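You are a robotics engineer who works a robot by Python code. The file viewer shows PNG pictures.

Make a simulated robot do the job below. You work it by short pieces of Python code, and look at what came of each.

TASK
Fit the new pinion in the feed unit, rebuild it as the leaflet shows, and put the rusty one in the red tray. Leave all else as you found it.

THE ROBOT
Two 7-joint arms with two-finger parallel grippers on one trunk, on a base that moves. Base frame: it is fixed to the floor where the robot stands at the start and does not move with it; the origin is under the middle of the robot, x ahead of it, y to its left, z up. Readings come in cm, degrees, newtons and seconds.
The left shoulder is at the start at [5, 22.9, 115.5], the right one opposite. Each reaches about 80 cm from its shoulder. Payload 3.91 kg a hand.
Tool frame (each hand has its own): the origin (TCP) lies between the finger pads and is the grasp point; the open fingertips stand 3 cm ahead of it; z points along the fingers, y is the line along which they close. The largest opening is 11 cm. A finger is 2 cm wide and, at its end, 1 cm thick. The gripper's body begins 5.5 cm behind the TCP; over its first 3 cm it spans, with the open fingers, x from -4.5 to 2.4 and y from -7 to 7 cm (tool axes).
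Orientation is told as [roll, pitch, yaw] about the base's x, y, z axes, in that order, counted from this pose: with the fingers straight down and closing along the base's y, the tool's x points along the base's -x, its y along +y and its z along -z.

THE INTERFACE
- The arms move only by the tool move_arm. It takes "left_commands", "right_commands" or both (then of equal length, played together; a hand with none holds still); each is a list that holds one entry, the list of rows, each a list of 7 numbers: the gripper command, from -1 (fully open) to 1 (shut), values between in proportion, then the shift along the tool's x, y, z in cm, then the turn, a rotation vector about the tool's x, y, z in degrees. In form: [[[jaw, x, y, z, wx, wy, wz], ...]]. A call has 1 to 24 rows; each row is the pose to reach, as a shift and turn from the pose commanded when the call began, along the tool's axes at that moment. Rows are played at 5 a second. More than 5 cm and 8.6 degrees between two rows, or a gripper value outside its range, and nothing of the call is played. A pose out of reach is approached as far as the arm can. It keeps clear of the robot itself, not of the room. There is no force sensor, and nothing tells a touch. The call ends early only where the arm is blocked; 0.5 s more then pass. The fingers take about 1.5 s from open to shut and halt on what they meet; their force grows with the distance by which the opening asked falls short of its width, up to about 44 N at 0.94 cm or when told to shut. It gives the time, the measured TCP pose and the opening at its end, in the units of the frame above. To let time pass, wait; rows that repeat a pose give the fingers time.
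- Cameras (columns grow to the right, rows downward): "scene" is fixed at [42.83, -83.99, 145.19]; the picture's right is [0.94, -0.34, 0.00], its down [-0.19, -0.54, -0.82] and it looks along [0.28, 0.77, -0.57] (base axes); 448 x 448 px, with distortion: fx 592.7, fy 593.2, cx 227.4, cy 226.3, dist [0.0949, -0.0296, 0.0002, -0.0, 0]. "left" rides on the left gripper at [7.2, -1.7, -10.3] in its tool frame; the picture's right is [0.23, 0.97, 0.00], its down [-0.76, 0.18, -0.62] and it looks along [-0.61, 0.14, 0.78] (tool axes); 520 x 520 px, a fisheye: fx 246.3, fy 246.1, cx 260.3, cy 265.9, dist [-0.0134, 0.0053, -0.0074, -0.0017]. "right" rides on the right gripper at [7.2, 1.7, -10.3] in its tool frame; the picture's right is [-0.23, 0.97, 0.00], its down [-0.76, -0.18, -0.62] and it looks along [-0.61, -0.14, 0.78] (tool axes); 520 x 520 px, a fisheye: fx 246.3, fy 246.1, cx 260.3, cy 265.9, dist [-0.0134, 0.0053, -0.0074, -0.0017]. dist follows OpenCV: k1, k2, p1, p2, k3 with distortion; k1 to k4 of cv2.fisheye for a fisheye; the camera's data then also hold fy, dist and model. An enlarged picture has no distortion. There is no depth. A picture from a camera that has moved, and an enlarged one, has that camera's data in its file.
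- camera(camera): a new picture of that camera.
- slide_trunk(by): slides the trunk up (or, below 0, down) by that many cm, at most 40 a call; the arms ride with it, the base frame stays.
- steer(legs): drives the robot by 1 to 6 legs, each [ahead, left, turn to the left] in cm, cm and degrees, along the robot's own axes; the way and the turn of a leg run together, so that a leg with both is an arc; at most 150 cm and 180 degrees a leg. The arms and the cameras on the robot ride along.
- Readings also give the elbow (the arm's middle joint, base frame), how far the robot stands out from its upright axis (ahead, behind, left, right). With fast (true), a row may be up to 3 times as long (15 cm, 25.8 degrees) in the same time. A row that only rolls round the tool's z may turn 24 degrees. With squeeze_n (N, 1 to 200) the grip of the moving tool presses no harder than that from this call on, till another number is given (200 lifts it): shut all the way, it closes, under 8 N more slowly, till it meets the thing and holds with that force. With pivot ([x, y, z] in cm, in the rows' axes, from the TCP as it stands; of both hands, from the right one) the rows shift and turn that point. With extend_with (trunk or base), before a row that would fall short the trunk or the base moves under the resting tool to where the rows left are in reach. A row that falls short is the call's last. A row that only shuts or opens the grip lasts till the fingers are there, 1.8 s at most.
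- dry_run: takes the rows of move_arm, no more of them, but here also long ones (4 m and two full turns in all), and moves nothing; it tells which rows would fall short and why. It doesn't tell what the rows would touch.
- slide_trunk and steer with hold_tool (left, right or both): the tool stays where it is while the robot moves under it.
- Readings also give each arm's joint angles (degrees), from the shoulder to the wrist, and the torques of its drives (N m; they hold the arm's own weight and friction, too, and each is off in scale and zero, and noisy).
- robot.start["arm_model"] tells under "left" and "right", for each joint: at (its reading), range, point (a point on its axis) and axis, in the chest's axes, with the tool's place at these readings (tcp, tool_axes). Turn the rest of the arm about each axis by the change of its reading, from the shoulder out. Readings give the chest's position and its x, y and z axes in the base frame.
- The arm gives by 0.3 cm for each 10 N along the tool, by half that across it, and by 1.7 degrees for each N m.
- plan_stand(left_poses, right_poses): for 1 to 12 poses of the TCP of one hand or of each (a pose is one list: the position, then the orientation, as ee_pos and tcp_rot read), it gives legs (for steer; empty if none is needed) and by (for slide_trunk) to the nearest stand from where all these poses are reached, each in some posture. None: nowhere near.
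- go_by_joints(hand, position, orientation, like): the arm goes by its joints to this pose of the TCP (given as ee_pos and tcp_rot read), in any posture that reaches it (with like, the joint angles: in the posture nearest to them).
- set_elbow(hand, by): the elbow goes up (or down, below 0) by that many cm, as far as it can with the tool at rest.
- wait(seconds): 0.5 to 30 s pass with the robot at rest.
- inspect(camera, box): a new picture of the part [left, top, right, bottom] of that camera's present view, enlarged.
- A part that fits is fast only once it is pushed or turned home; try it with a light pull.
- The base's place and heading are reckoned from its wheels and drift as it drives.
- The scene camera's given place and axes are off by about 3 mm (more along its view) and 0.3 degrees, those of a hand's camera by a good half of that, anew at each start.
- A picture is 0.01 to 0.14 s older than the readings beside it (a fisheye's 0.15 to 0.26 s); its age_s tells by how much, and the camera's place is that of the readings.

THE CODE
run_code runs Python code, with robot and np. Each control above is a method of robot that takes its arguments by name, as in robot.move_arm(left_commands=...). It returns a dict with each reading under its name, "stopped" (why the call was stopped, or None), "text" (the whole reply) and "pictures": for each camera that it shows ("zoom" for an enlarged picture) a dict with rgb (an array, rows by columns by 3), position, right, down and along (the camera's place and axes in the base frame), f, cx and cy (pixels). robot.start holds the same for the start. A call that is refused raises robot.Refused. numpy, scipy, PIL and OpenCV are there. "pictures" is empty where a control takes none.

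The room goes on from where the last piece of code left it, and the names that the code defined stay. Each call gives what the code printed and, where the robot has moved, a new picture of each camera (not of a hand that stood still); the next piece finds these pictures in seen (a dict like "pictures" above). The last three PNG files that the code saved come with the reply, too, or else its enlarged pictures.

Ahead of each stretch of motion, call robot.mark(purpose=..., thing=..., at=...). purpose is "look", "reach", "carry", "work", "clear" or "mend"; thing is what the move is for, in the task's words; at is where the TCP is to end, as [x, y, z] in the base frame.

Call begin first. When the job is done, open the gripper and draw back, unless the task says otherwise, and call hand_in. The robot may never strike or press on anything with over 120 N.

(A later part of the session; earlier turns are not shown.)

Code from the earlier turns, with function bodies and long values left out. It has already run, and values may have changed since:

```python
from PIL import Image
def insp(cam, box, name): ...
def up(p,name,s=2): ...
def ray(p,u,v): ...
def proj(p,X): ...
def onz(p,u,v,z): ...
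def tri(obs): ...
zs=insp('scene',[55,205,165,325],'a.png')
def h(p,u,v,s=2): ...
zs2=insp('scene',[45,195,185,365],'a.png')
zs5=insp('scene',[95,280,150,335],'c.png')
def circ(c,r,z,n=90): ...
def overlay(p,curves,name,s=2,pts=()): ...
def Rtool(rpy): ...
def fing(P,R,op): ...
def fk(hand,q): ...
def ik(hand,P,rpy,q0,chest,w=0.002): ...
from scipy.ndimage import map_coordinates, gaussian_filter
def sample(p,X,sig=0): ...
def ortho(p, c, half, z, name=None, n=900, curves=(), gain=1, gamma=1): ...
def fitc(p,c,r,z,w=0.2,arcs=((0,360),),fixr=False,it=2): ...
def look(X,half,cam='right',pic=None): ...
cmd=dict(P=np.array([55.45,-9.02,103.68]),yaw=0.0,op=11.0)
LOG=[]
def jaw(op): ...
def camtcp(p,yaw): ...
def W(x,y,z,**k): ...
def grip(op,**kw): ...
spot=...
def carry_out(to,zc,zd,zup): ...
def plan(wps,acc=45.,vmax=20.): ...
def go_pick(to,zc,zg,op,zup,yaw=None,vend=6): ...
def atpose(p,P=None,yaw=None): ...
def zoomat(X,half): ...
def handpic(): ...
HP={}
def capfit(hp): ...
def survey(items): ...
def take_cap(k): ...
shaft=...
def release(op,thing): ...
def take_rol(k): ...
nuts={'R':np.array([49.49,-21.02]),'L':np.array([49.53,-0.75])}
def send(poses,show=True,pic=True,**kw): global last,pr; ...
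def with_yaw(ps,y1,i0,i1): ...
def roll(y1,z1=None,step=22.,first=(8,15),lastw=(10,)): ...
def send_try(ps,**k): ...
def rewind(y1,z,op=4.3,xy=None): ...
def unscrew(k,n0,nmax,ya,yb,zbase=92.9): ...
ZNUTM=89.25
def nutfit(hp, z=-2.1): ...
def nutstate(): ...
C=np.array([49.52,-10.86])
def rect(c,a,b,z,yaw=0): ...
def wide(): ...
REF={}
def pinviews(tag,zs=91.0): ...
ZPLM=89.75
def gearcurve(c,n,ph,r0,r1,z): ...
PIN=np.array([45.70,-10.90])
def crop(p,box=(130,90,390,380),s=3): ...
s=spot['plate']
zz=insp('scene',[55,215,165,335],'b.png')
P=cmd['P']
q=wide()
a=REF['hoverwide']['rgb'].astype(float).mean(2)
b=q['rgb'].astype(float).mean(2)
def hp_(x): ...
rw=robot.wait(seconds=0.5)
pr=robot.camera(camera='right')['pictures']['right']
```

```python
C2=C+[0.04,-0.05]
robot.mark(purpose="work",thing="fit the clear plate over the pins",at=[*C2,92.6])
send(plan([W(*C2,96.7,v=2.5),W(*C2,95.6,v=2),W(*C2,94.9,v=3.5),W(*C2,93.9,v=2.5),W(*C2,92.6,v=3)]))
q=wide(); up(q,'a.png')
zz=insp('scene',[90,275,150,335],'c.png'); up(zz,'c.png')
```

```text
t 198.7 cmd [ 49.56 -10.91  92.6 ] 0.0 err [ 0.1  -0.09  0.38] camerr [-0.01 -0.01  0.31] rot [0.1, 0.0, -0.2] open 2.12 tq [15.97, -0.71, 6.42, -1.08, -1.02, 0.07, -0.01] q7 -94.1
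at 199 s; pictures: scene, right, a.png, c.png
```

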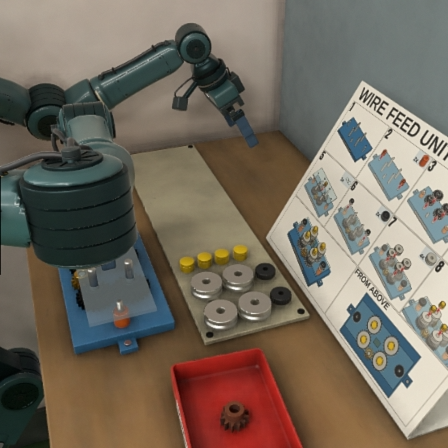

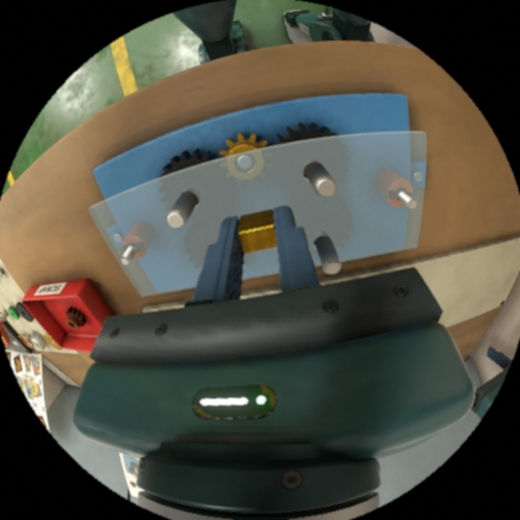

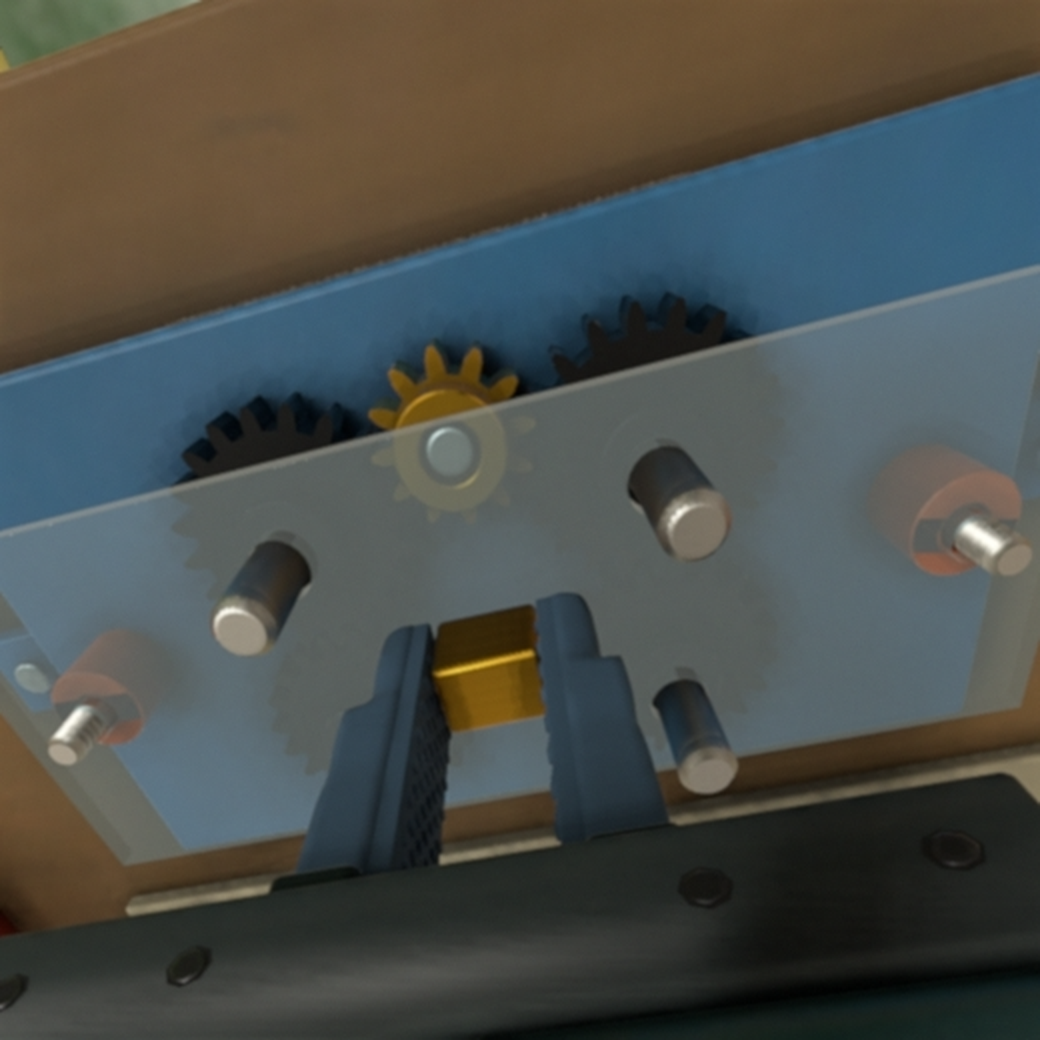

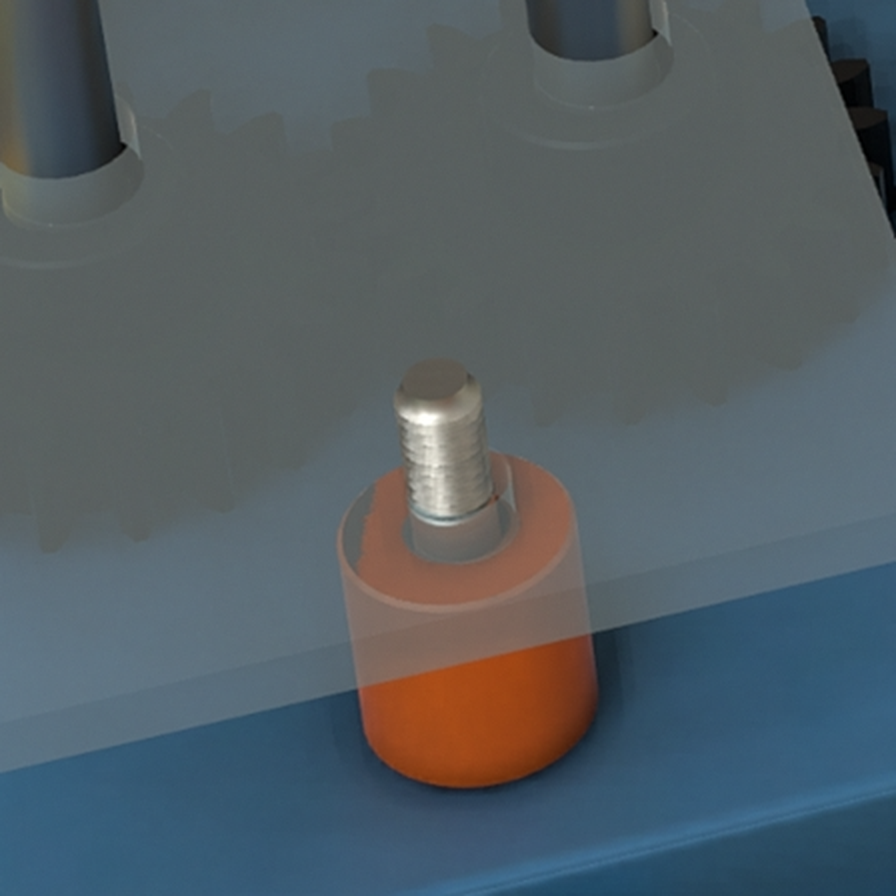

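```python
def settle():
    global pr
    rw=robot.wait(seconds=0.5); pr=robot.camera(camera='right')['pictures']['right']
    print('   settled: err',(np.array(rw['right_ee_pos'])-cmd['P']).round(2),'camerr',(camtcp(pr,cmd['yaw'])-cmd['P']).round(2),rw['right_tcp_rot'])
robot.mark(purpose="clear",thing="clear plate on the unit",at=[*C2,92.85])
send([(*C2,92.85,0,0),(*C2,92.85,0,3.8),(*C2,92.85,0,3.8),(*C2,92.85,0,3.8)])
def fetch(s,z,op,zc=97.2,zup=95.8,yaw=0,fast=False):
    P=cmd['P']
    return plan([W(P[0],P[1],zc,r=(zc-zup,3),v=12),W(*s,zc-0.5,r=(5,3.5),op=op,yaw=yaw),W(*s,z+1.5,v=12),W(*s,z,v=5)])
s=spot['nutL']
robot.mark(purpose="reach",thing="black thumb nut (left) on the mat",at=[*s,ZNUTM])
send(fetch(s,ZNUTM,4.5))
c=nuts['L']
robot.mark(purpose="carry",thing="black thumb nut to the left stud",at=[*c,95.2])
grip(0); nutstate()
P=cmd['P']
send(plan([W(P[0],P[1],97.2,r=(4,5),v=12),W(*c,97.2,r=(3,1.2),yaw=75,v=18),W(*c,95.2,v=5)]))
settle(); hp=nutstate(); HP['nutLhover']=hp; up(hp,'a.png')
def spacerfit(hp,ztcp): return fitc(hp,[0,0],1.05,88.5-ztcp,w=0.2,arcs=((115,245),),fixr=True,it=3)
print('spacer now',spacerfit(hp,95.2),'at free',spacerfit(HP['nutLfree'],93.8))
zz=look([49.63,-0.86,90.5],3,cam='scene'); up(zz,'c.png')
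```

```text
t 199.8 cmd [ 49.56 -10.91  92.85] 0 err [ 0.1  -0.02  0.21] camerr [ 0.04 -0.02  0.15] rot [0.1, 0.0, -0.2] open 3.82 tq [16.38, -1.02, 7.24, 0.49, -0.19, 0.12, -0.06] q7 -94.1
t 202.9 cmd [ 72.6  -17.7   89.25] 0.0 err [ 0.09  0.17 -0.08] camerr [0.05 0.01 0.04] rot [0.1, 0.0, -0.1] open 4.4 tq [24.02, 0.39, 7.42, 0.09, -0.23, 0.2, -0.01] q7 -140.9
t 203.4 cmd [ 72.6  -17.7   89.25] 0.0 err [ 0.09  0.16 -0.05] camerr [0.05 0.   0.06] rot [0.1, 0.0, -0.1] open 3.05 tq [23.35, -0.66, 7.6, -0.23, -0.16, 0.18, -0.02] q7 -140.9
   nut in tool frame (array([0.014, 0.016]), array([0.044, 0.017])) chest [14.84, 0.05, 114.42] left out 31.8
t 206.8 cmd [49.47 -0.64 95.2 ] 75.0 err [ 0.1  -0.07  0.07] camerr [0.04 0.04 0.12] rot [0.0, 0.2, 74.8] open 3.05 tq [17.38, 0.65, 7.98, -0.24, -0.19, 0.16, -0.08] q7 -160.4
   settled: err [ 0.12 -0.09  0.07] camerr [0.06 0.03 0.13] [0.0, 0.2, 74.7]
   nut in tool frame (array([0.016, 0.017]), array([0.044, 0.014])) chest [14.92, 0.13, 114.54] left out 31.8
spacer now (array([ 0.104, -0.017]), 1.05, 0.004) at free (array([ 0.105, -0.033]), 1.05, 0.003)
at 207 s; pictures: scene, right, a.png, c.png
```

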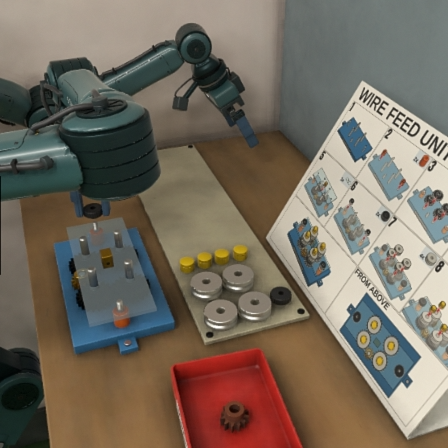

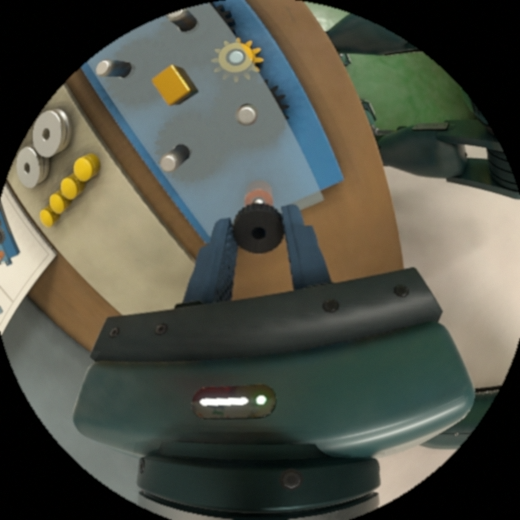

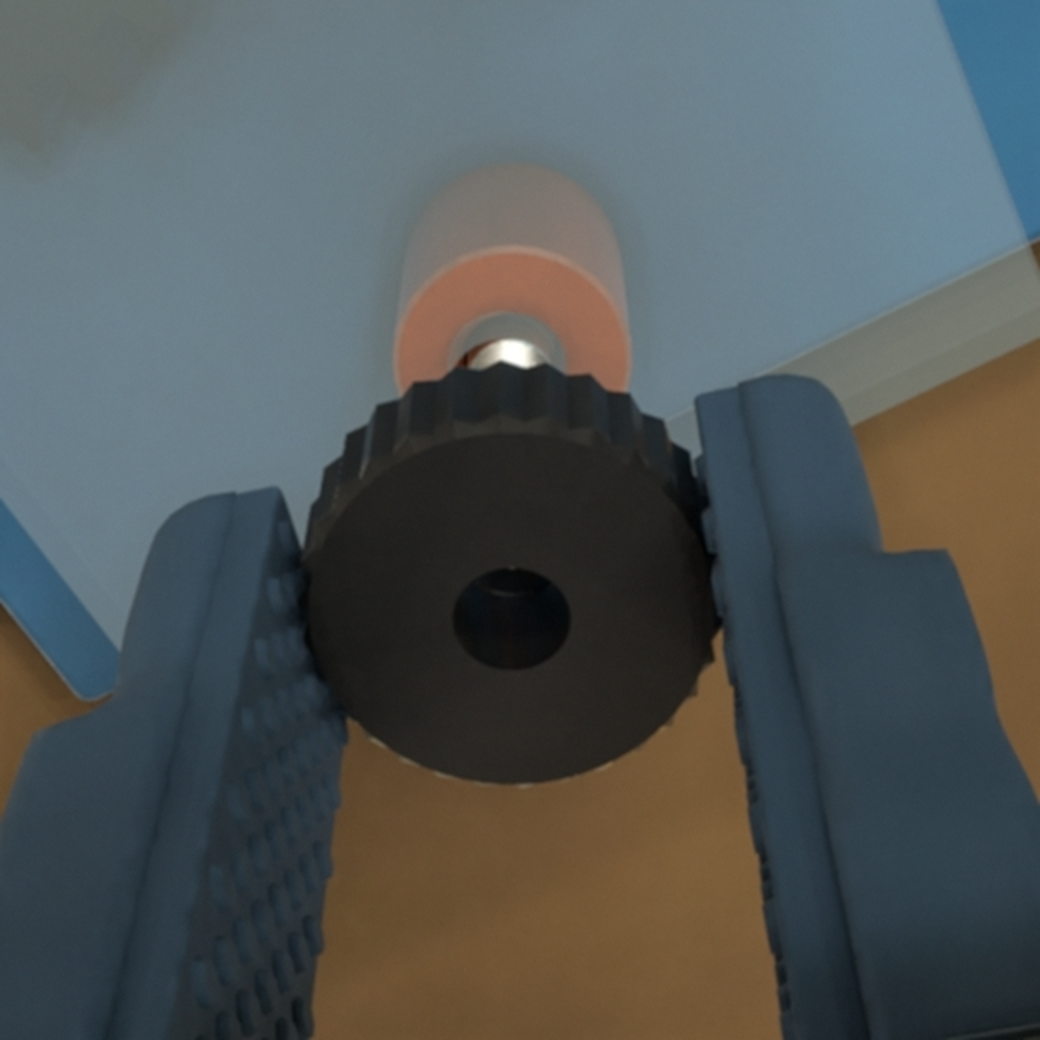

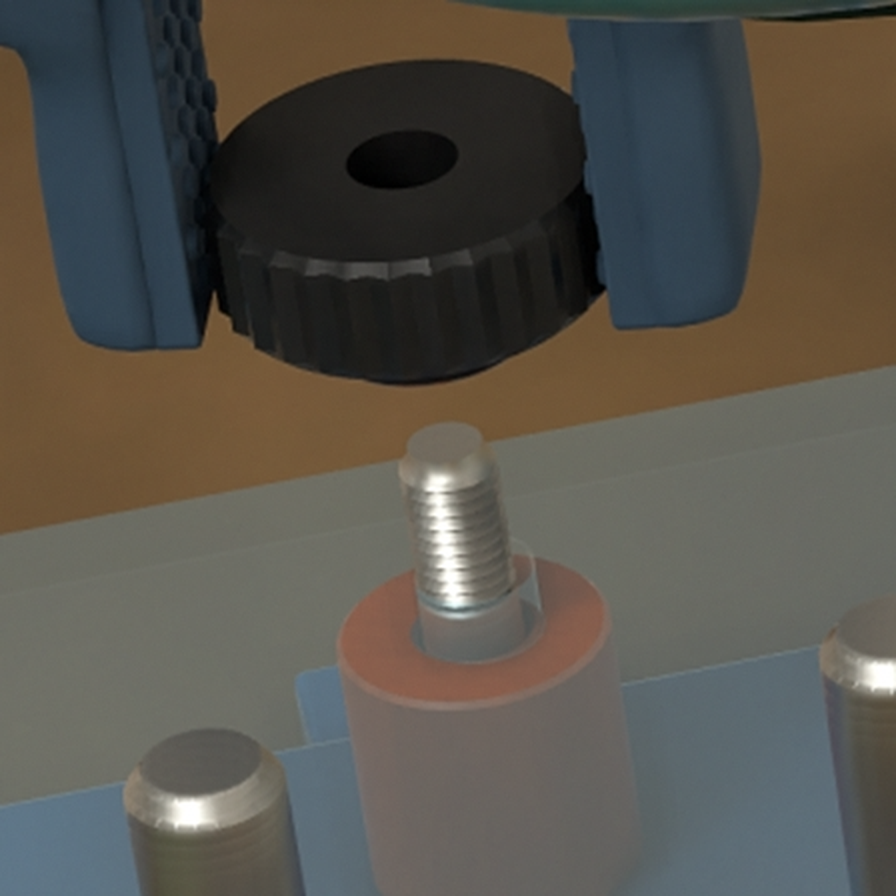

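```python
robot.mark(purpose="work",thing="screw on black thumb nut (left)",at=[*c,93.1])
send(plan([W(*c,94.5,v=4),W(*c,93.2,v=2.2)]))
def scene_nut(k,name=None):
    cc={'L':[49.63,-0.86],'R':[49.6,-21.16]}[k]
    zz=look([*cc,90.5],3,cam='scene')
    if name: overlay(zz,[circ(cc,1.5,90.8),circ(cc,1.6,89.8)],name)
    return zz
scene_nut('L','a.png'); e=(LOG[-1][3][2]+LOG[-1][4][2])/2; print('z err',e)
if e<0.5:
    send(roll(-245,z1=93.09)); hp=nutstate(); up(hp,'b.png'); scene_nut('L','c.png')
```

```text
t 208.6 cmd [49.47 -0.64 93.2 ] 75.0 err [ 0.11 -0.07  0.3 ] camerr [ 0.11 -0.05  0.29] rot [0.0, 0.2, 74.7] open 3.05 tq [16.09, -0.82, 6.46, 0.14, -0.29, 0.07, -0.01] q7 -160.2
z err 0.2950000000000017
t 212.4 cmd [49.47 -0.64 93.09] -245.0 err [0.09 0.07 0.26] camerr [ 0.16 -0.08  0.37] rot [-0.1, 0.1, 115.2] open 3.05 tq [16.35, -0.46, 6.32, -0.43, -0.29, 0.02, 0.01] q7 158.9
   nut in tool frame (array([0.015, 0.012]), array([0.042, 0.015])) chest [14.95, 0.1, 114.23] left out 31.7
at 212 s; pictures: scene, right, a.png, b.png, c.png
```

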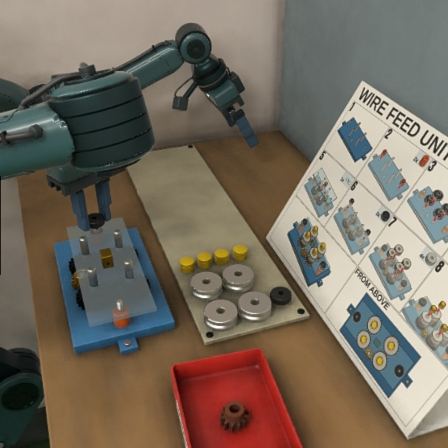

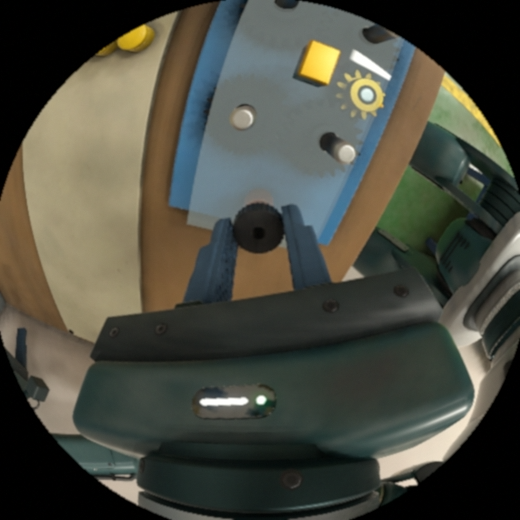

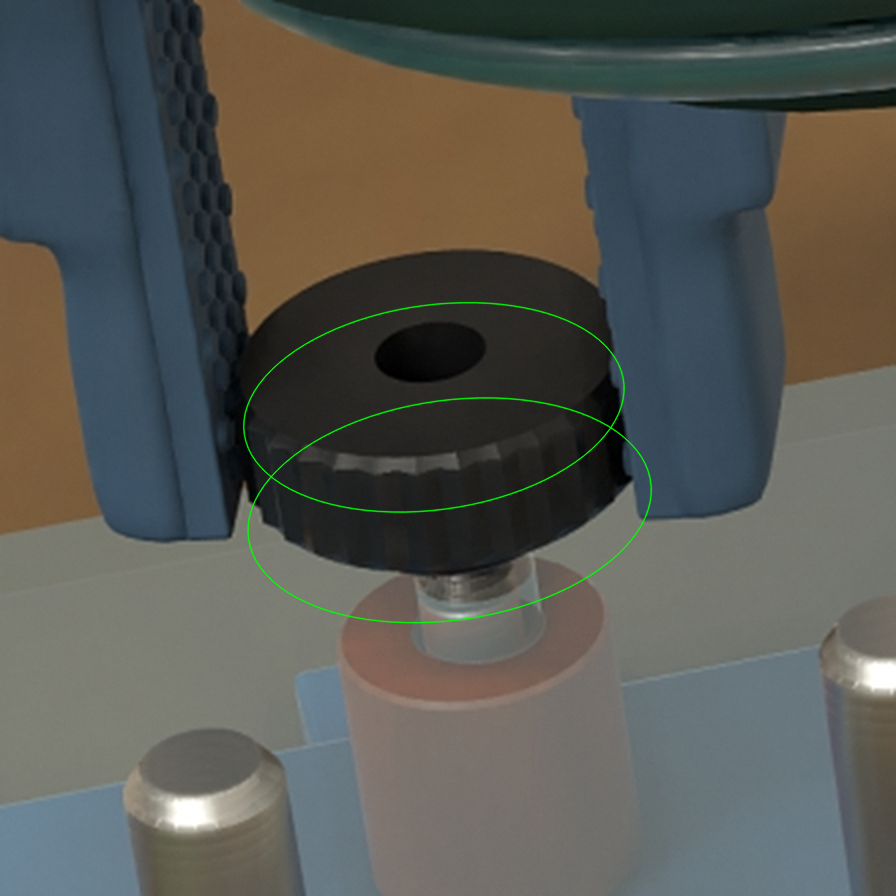

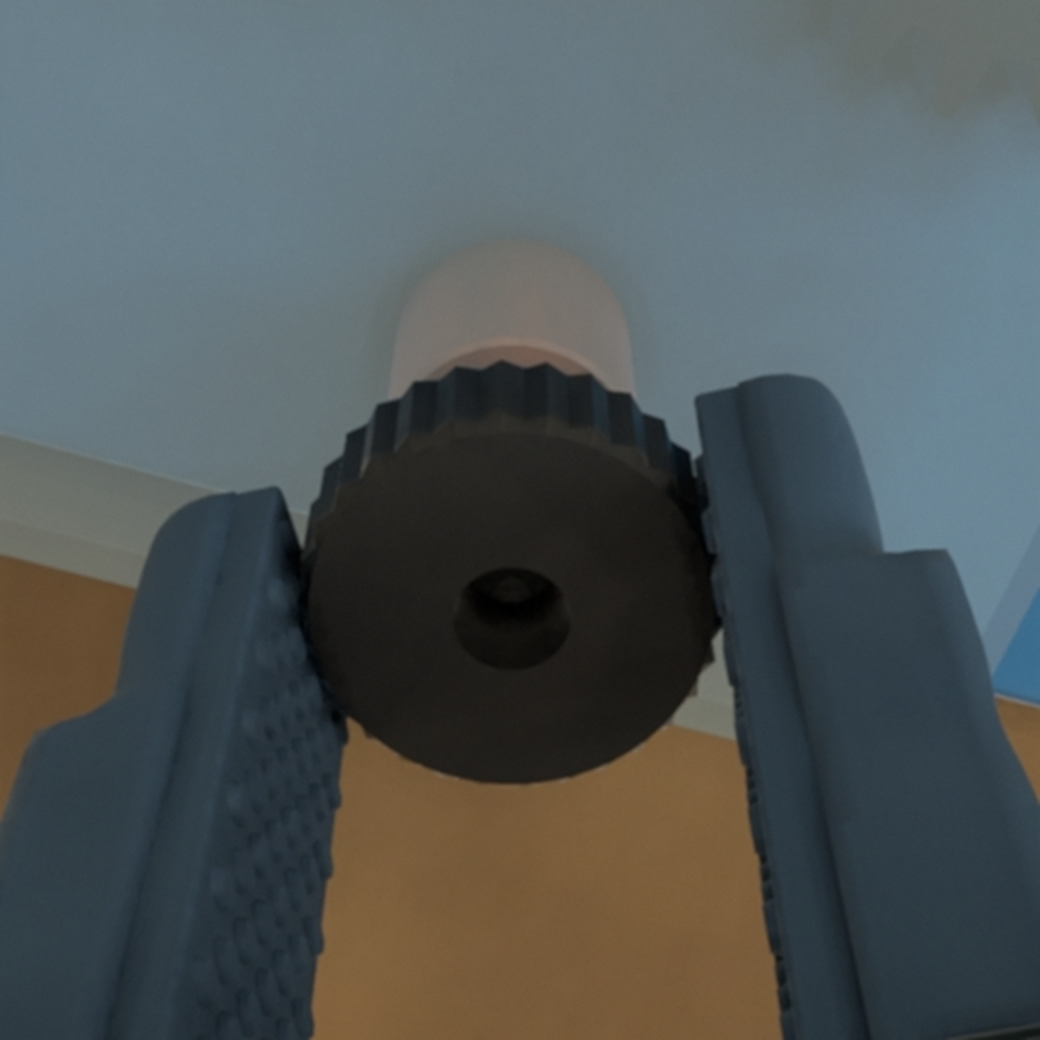

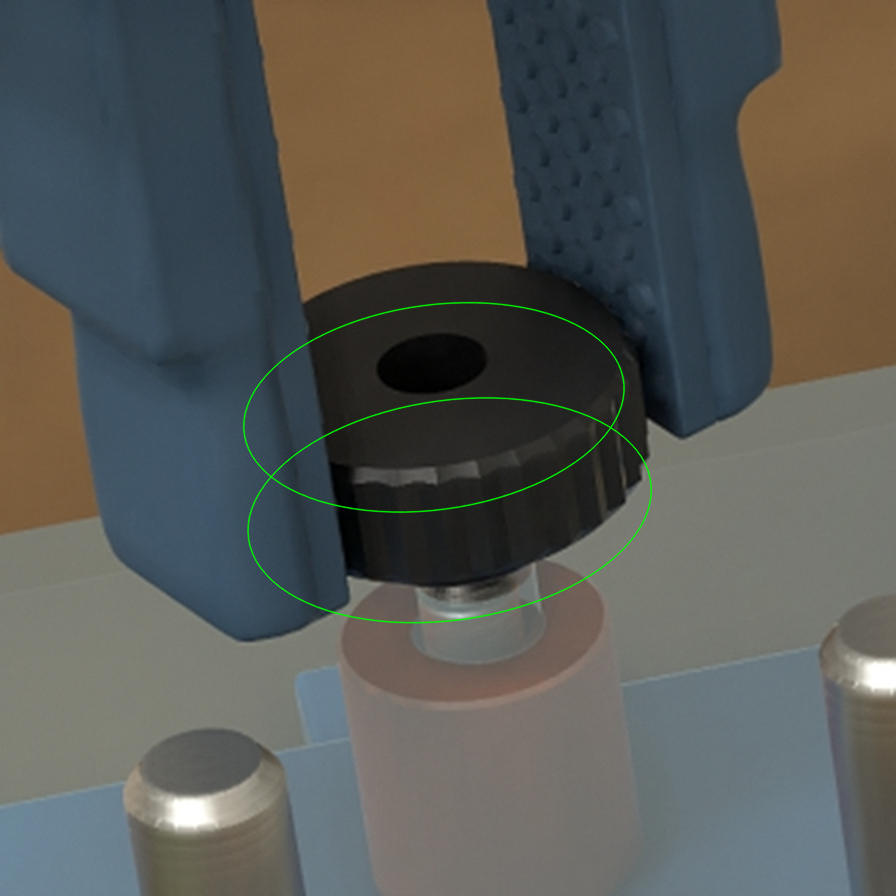

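```python
def nut_h(k,zz=None,guess=0.3):
    cc=np.array({'L':[49.63,-0.86],'R':[49.6,-21.16]}[k]); zz=zz or scene_nut(k)
    best=None
    for dz in np.arange(-0.15,1.2,0.005):
        th=np.radians(np.arange(0,360,6)); 
        def ring(r): return np.stack([cc[0]+r*np.cos(th),cc[1]+r*np.sin(th),np.full_like(th,90.8+dz)],1)
        sc=(sample(zz,ring(0.47)).mean(1)-sample(zz,ring(0.40)).mean(1)); sc=np.clip(sc,-15,15).mean()
        if best is None or sc>best[0]: best=(sc,dz)
    return round(best[1],3),round(best[0],1)
print('home L',nut_h('L',zs),nut_h('L',zs2),'home R',nut_h('R',zs5),nut_h('R',zs),'now',nut_h('L'))
def screw_stroke(k,ya,yb,z0):
    robot.mark(purpose="work",thing="screw on black thumb nut",at=[*nuts[k],z0-0.13])
    rewind(ya,z0); grip(0,show=False)
    send(roll(yb,z1=z0-0.13)); hp=nutstate(); print('   height',nut_h(k)); return hp
for n in (1,2,3):
    hp=screw_stroke('L',75,-245,93.3-0.111*(n-1))
up(hp,'b.png'); scene_nut('L','c.png')
```

```text
home L (np.float64(0.03), np.float64(14.5)) (np.float64(0.04), np.float64(14.0)) home R (np.float64(-0.01), np.float64(12.5)) (np.float64(-0.01), np.float64(13.4)) now (np.float64(0.405), np.float64(14.9))
t 216.5 cmd [49.47 -0.64 93.3 ] 75.0 err [0.13 0.09 0.08] camerr [ 0.29 -0.03  0.02] rot [0.1, -0.3, 75.2] open 4.25 tq [17.46, -0.03, 8.02, 0.24, -0.21, 0.17, -0.09] q7 -160.7
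t 221.3 cmd [49.47 -0.64 93.17] -245.0 err [ 0.02 -0.03  0.13] camerr [ 0.13  0.   -0.01] rot [0.1, 0.0, 115.1] open 3.05 tq [18.16, 0.0, 7.82, 0.12, -0.15, 0.23, 0.01] q7 159.0
   nut in tool frame (array([-0.04 ,  0.018]), array([-0.006,  0.017])) chest [14.91, 0.11, 114.6] left out 31.8
   height (np.float64(0.29), np.float64(14.9))
t 225.7 cmd [49.47 -0.64 93.19] 75.0 err [ 0.02  0.01 -0.07] camerr [ 0.19  0.09 -0.01] rot [0.2, -0.1, 75.1] open 4.27 tq [17.34, 0.19, 8.13, -0.13, -0.21, 0.17, -0.06] q7 -160.5
t 230.2 cmd [49.47 -0.64 93.06] -245.0 err [ 0.02 -0.04  0.07] camerr [ 0.18 -0.04 -0.06] rot [0.2, -0.2, 115.0] open 2.99 tq [19.76, 0.07, 8.4, -0.08, -0.25, 0.29, -0.02] q7 159.2
   nut in tool frame (array([-0.047,  0.005]), array([-0.022,  0.003])) chest [14.95, 0.11, 114.59] left out 31.8
   height (np.float64(0.18), np.float64(14.8))
t 234.4 cmd [49.47 -0.64 93.08] 75.0 err [-0.03 -0.03 -0.1 ] camerr [-0.01 -0.01 -0.06] rot [-0.1, -0.1, 75.1] open 4.28 tq [17.32, -0.01, 7.52, 0.69, -0.27, 0.13, -0.02] q7 -160.2
t 238.7 cmd [49.47 -0.64 92.95] -245.0 err [ 0.01 -0.03  0.03] camerr [ 0.11  0.02 -0.04] rot [-0.2, -0.1, 115.0] open 3.08 tq [19.81, 0.01, 8.32, -0.69, -0.12, 0.2, -0.02] q7 159.4
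   nut in tool frame (array([0.041, 0.008]), array([ 0.062, -0.001])) chest [14.93, 0.12, 114.56] left out 31.8
   height (np.float64(0.07), np.float64(14.8))
at 239 s; pictures: scene, right, b.png, c.png
```

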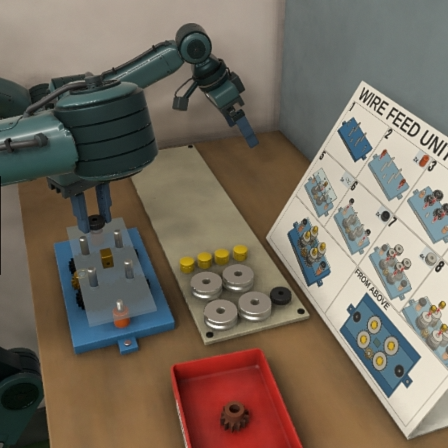

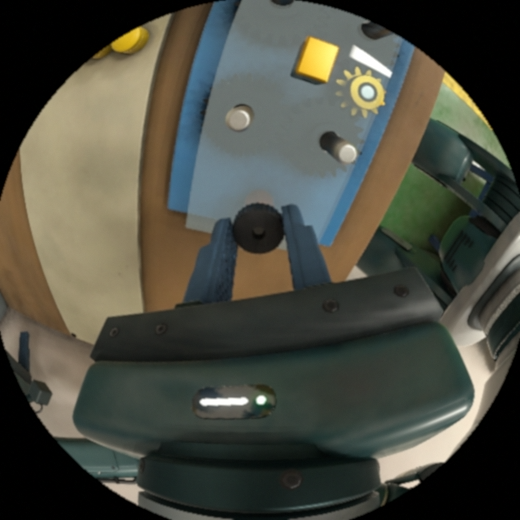

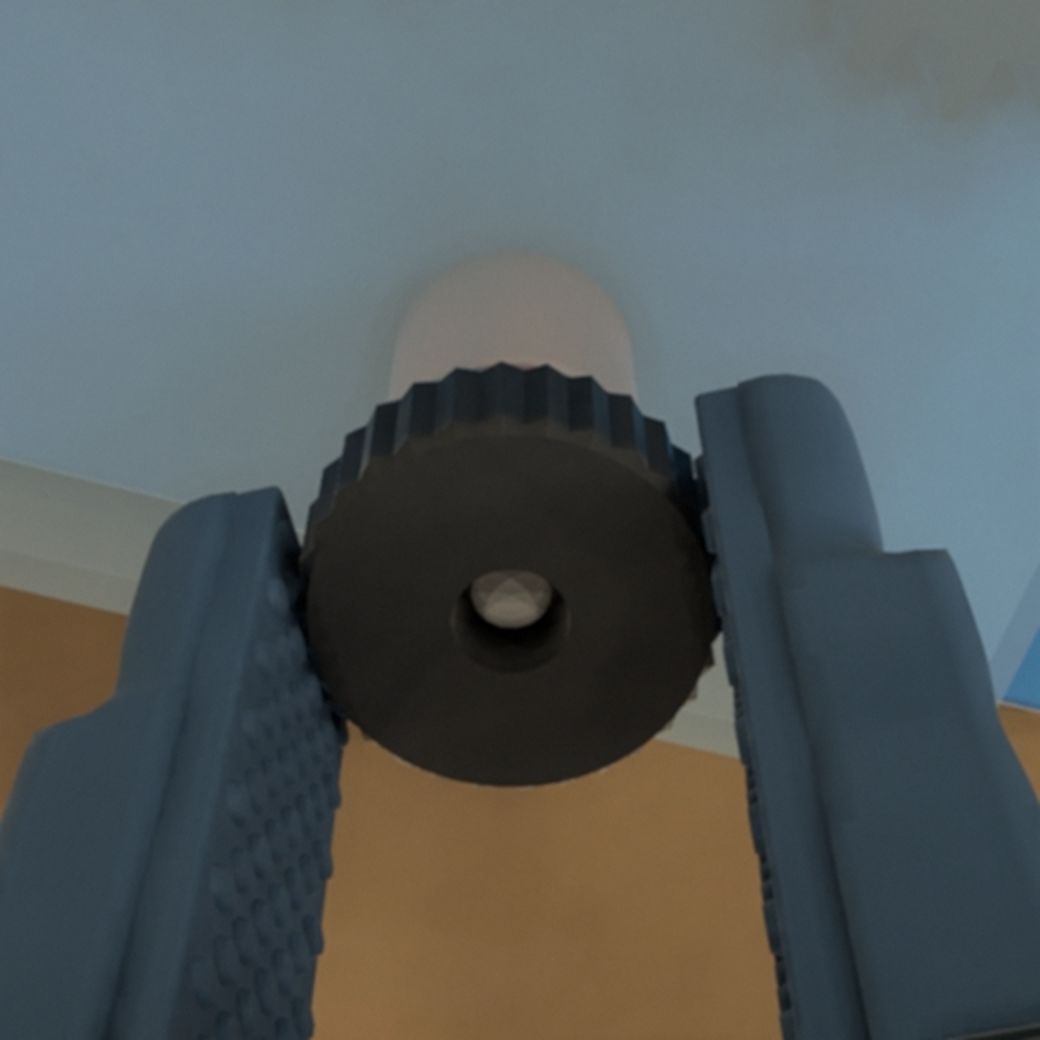

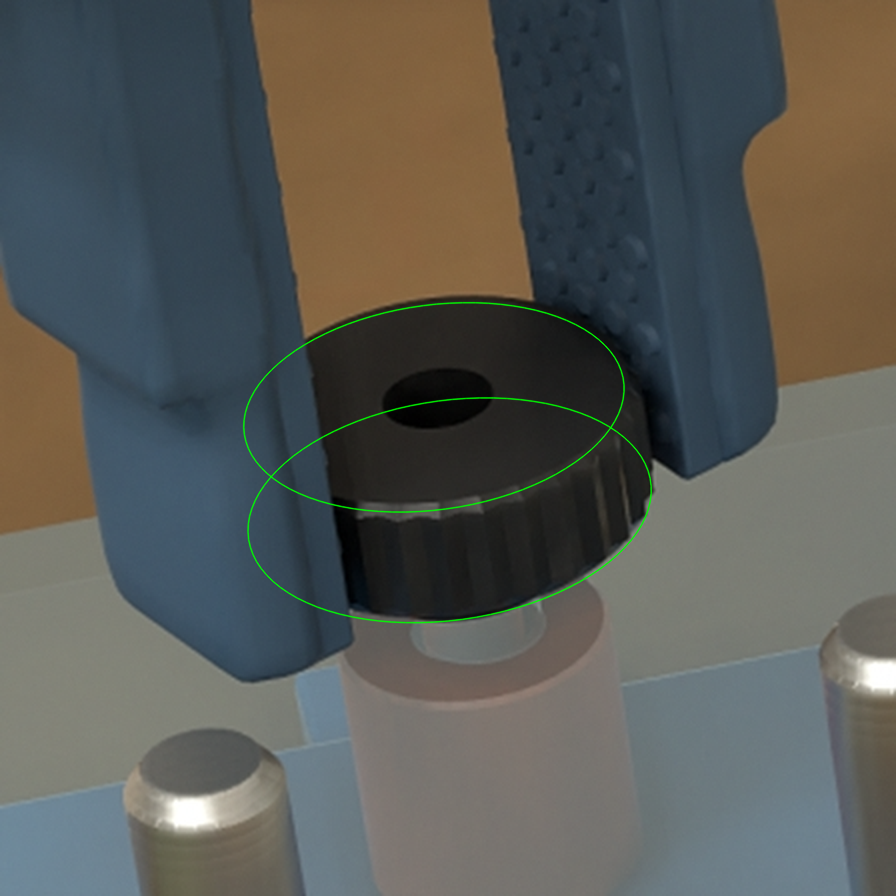

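```python
def tighten(k,ya,first,z0=92.95,step=15,maxn=8):
    robot.mark(purpose="work",thing="turn the black thumb nut tight",at=[*nuts[k],z0-0.06])
    rewind(ya,z0); grip(0,show=False)
    send(roll(ya-first,z1=z0-0.05,first=(10,),lastw=(12,8))); print('   height',nut_h(k))
    for i in range(maxn):
        tq=last['right_joint torques'][6]
        if abs(tq)>0.35: break
        P=cmd['P']; y=cmd['yaw']
        send([(*P,y-step/2,0),(*P,y-step,0)]); print('   height',nut_h(k))
    return nutstate()
hp=tighten('L',75,150); up(hp,'b.png'); scene_nut('L','c.png')
```

```text
t 242.9 cmd [49.47 -0.64 92.95] 75.0 err [ 0.07 -0.1  -0.01] camerr [ 0.1   0.   -0.03] rot [0.0, 0.0, 75.2] open 4.25 tq [17.38, -0.29, 8.32, 0.71, -0.19, 0.21, -0.07] q7 -160.5
t 245.8 cmd [49.47 -0.64 92.9 ] -75.0 err [ 0.14 -0.01  0.06] camerr [ 0.14  0.07 -0.26] rot [-0.1, -0.1, -75.5] open 3.05 tq [18.44, -1.87, 9.06, 0.55, 0.21, -0.39, 0.03] q7 -10.1
   height (np.float64(0.02), np.float64(14.5))
t 246.5 cmd [49.47 -0.64 92.9 ] -90.0 err [ 0.13 -0.01  0.05] camerr [ 0.15  0.1  -0.07] rot [0.0, -0.2, -90.1] open 3.05 tq [18.45, -1.61, 9.15, 0.42, 0.25, -0.35, 0.12] q7 4.7
   height (np.float64(0.015), np.float64(14.2))
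t 247.2 cmd [49.47 -0.64 92.9 ] -105.0 err [ 0.11 -0.02 -0.13] camerr [ 0.13  0.18 -0.09] rot [-0.1, -0.1, -105.2] open 3.02 tq [19.18, -0.19, 8.65, -0.07, 0.14, 0.16, 0.15] q7 19.6
   height (np.float64(0.015), np.float64(13.3))
t 247.9 cmd [49.47 -0.64 92.9 ] -120.0 err [ 0.11 -0.06 -0.12] camerr [ 0.13  0.14 -0.06] rot [0.0, 0.0, -119.4] open 3.01 tq [17.23, 0.29, 7.51, 1.24, 0.57, 0.05, 0.36] q7 34.0
   height (np.float64(0.015), np.float64(13.4))
   nut in tool frame (array([0.206, 0.011]), array([0.193, 0.002])) chest [14.93, 0.15, 114.65] left out 31.7
at 248 s; pictures: scene, right, b.png, c.png
```

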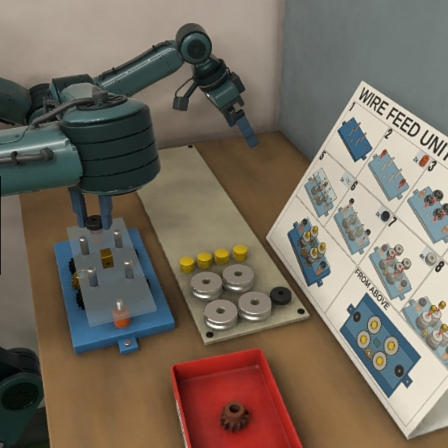

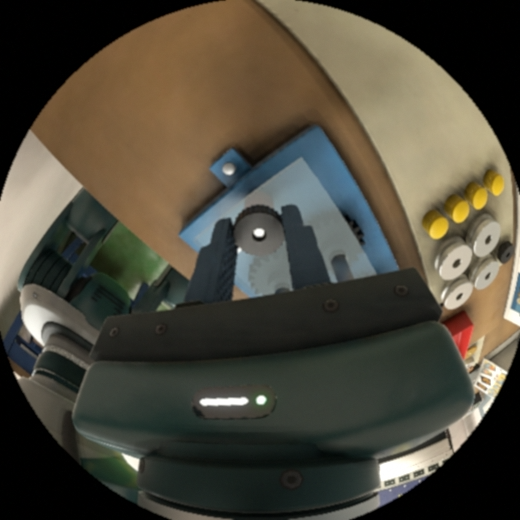

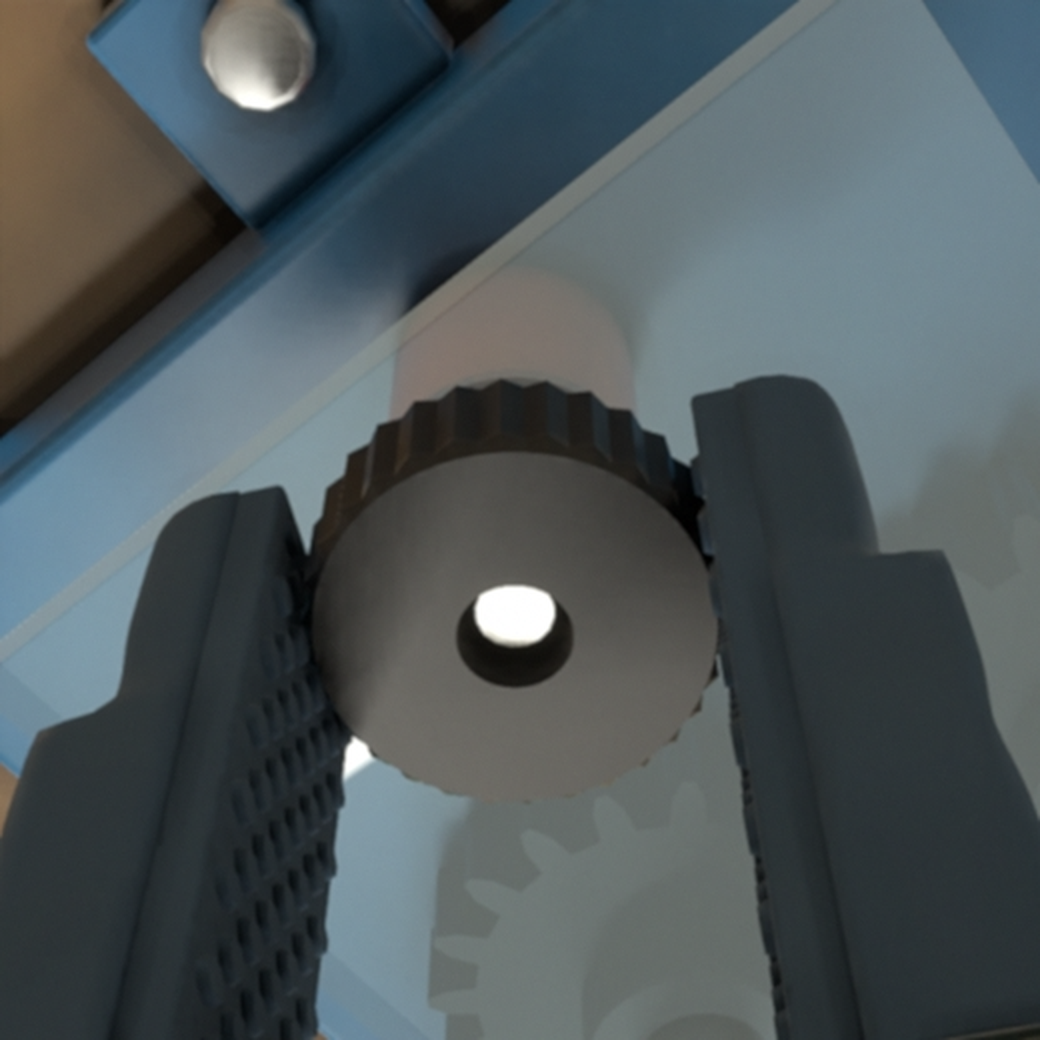

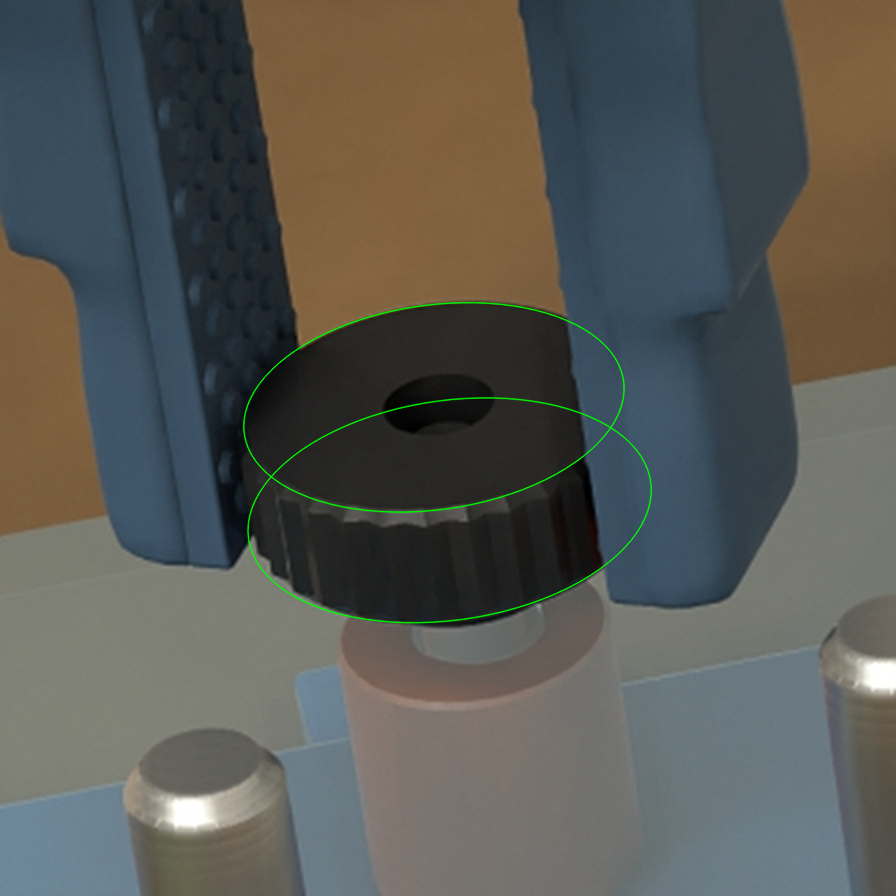

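```python
release(4.5,"black thumb nut (left), tight")
s=spot['nutR']
robot.mark(purpose="reach",thing="black thumb nut (right) on the mat",at=[*s,ZNUTM])
P=cmd['P']
send(plan([W(P[0],P[1],97.2,r=(1.4,3),v=12,yaw=-108),W(*s,96.7,r=(5,3.5),op=4.5,yaw=-12),W(*s,ZNUTM+1.5,v=12,yaw=0),W(*s,ZNUTM,v=5)]))
print('left nut height',nut_h('L'))
c=nuts['R']
robot.mark(purpose="carry",thing="black thumb nut to the right stud",at=[*c,95.2])
grip(0); nutstate()
P=cmd['P']
send(plan([W(P[0],P[1],96.7,r=(4,5),v=12),W(*c,96.7,r=(3,1.0),yaw=50,v=18),W(*c,95.2,v=5)]))
settle(); hp=nutstate(); HP['nutRhover']=hp; up(hp,'a.png')
print('spacer now',spacerfit(hp,95.2),'at free',spacerfit(HP['nutRfree'],93.82))
scene_nut('R','c.png')
```

```text
t 248.4 cmd [49.47 -0.64 92.9 ] -120.0 err [0.04 0.1  0.03] camerr [ 0.07  0.07 -0.05] rot [0.2, 0.0, -119.9] open 4.5 tq [17.15, 0.55, 8.0, -0.27, -0.16, 0.19, 0.0] q7 34.6
t 252.6 cmd [ 72.6  -23.8   89.25] 0.0 err [-0.11 -0.02  0.01] camerr [0.   0.03 0.11] rot [0.0, 0.2, 0.2] open 4.5 tq [23.15, -0.81, 7.61, -0.21, -0.16, 0.21, -0.05] q7 -147.0
left nut height (np.float64(0.2), np.float64(2.3))
t 253.4 cmd [ 72.6  -23.8   89.25] 0.0 err [-0.09  0.    0.03] camerr [0.01 0.04 0.13] rot [0.0, 0.2, 0.2] open 3.0 tq [23.17, -0.33, 7.63, 0.25, -0.12, 0.15, -0.04] q7 -147.0
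   nut in tool frame (array([-0.052,  0.033]), array([-0.008,  0.037])) chest [14.86, -0.02, 114.24] left out 31.8
t 256.2 cmd [ 49.49 -21.02  95.2 ] 50.0 err [0.04 0.08 0.07] camerr [0.13 0.04 0.01] rot [0.2, 0.0, 50.1] open 3.0 tq [13.95, -1.6, 7.17, 0.96, -0.21, 0.16, 0.0] q7 -160.3
   settled: err [0.05 0.09 0.1 ] camerr [0.13 0.05 0.04] [0.2, 0.0, 50.1]
   nut in tool frame (array([-0.05 ,  0.039]), array([-0.009,  0.035])) chest [14.88, 0.05, 114.48] left out 31.8
spacer now (array([-0.002, -0.09 ]), 1.05, 0.003) at free (array([ 0.051, -0.001]), 1.05, 0.003)
at 257 s; pictures: scene, right, a.png, c.png
```

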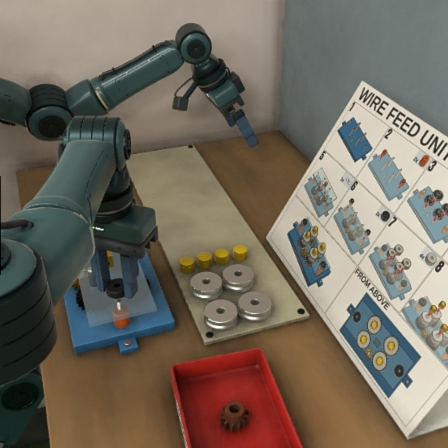

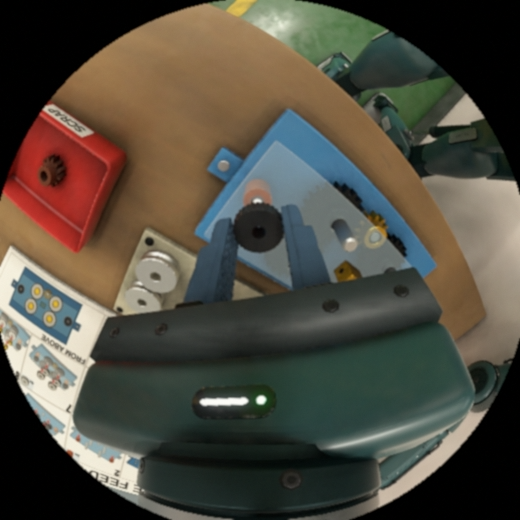

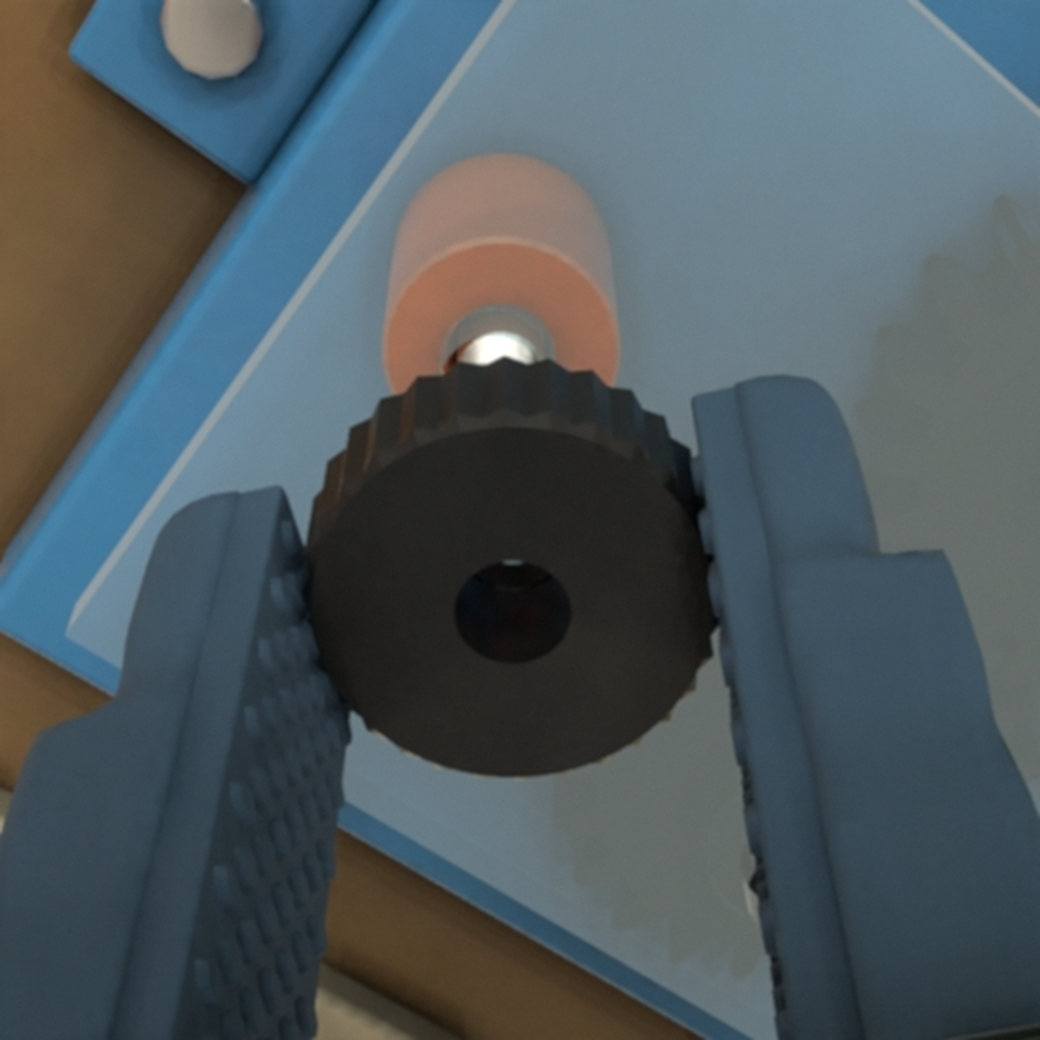

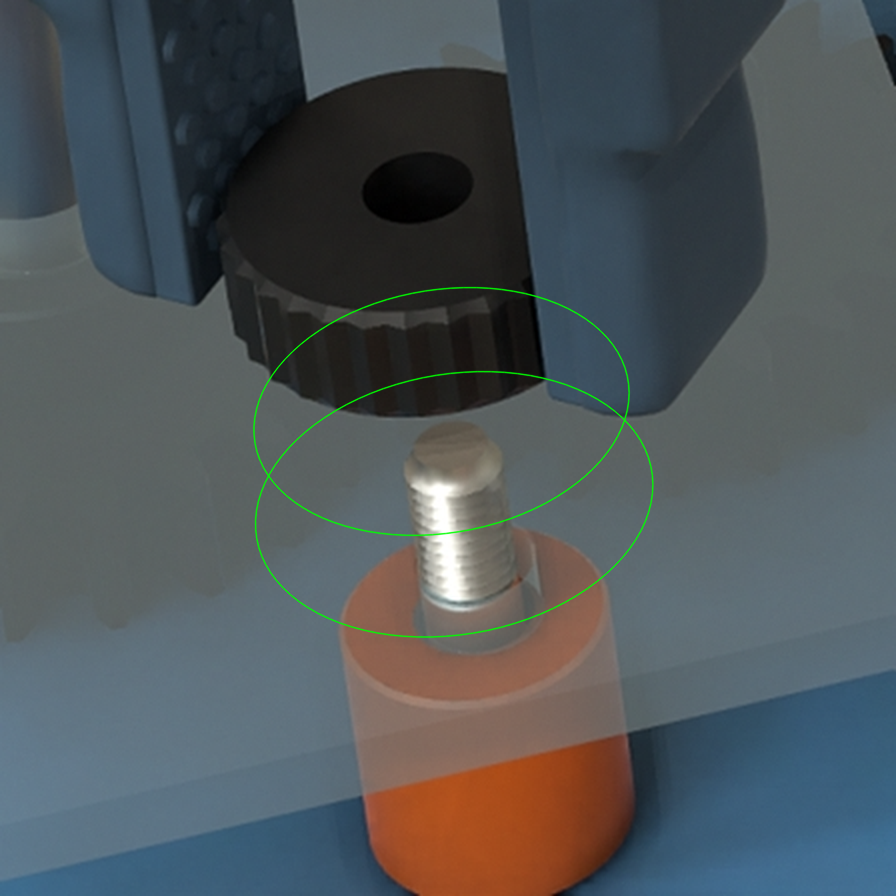

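```python
c2=c+[0.07,-0.08]
robot.mark(purpose="work",thing="screw on black thumb nut (right)",at=[*c,93.1])
send(plan([W(*c2,94.6,v=3),W(*c2,93.2,v=2.2)]))
e=(LOG[-1][3][2]+LOG[-1][4][2])/2; print('z err',e,nut_h('R'))
if e<0.5:
    ps=roll(-270,z1=93.09); n=len(ps)
    ps=[(*(c2+(c-c2)*min(1,(i+1)/6)),*p[2:]) for i,p in enumerate(ps)]
    send(ps); hp=nutstate(); up(hp,'b.png'); print(nut_h('R'))
scene_nut('R','c.png')
```

```text
t 257.9 cmd [ 49.56 -21.1   93.2 ] 50.0 err [0.09 0.04 0.24] camerr [-0.02 -0.03  0.33] rot [0.2, 0.1, 50.1] open 3.0 tq [10.62, -1.5, 5.4, -0.2, -0.87, -0.36, -0.09] q7 -160.4
z err 0.2849999999999966 (np.float64(0.49), np.float64(14.9))
t 261.7 cmd [ 49.49 -21.02  93.09] -270.0 err [ 0.   -0.17  0.45] camerr [ 0.14 -0.07  0.32] rot [0.1, 0.3, 90.2] open 3.0 tq [10.97, -2.08, 5.69, 0.53, -0.46, -0.42, -0.02] q7 159.8
   nut in tool frame (array([-0.044,  0.032]), array([-0.005,  0.037])) chest [14.96, -0.03, 114.78] left out 31.7
(np.float64(0.375), np.float64(15.0))
at 262 s; pictures: scene, right, b.png, c.png
```

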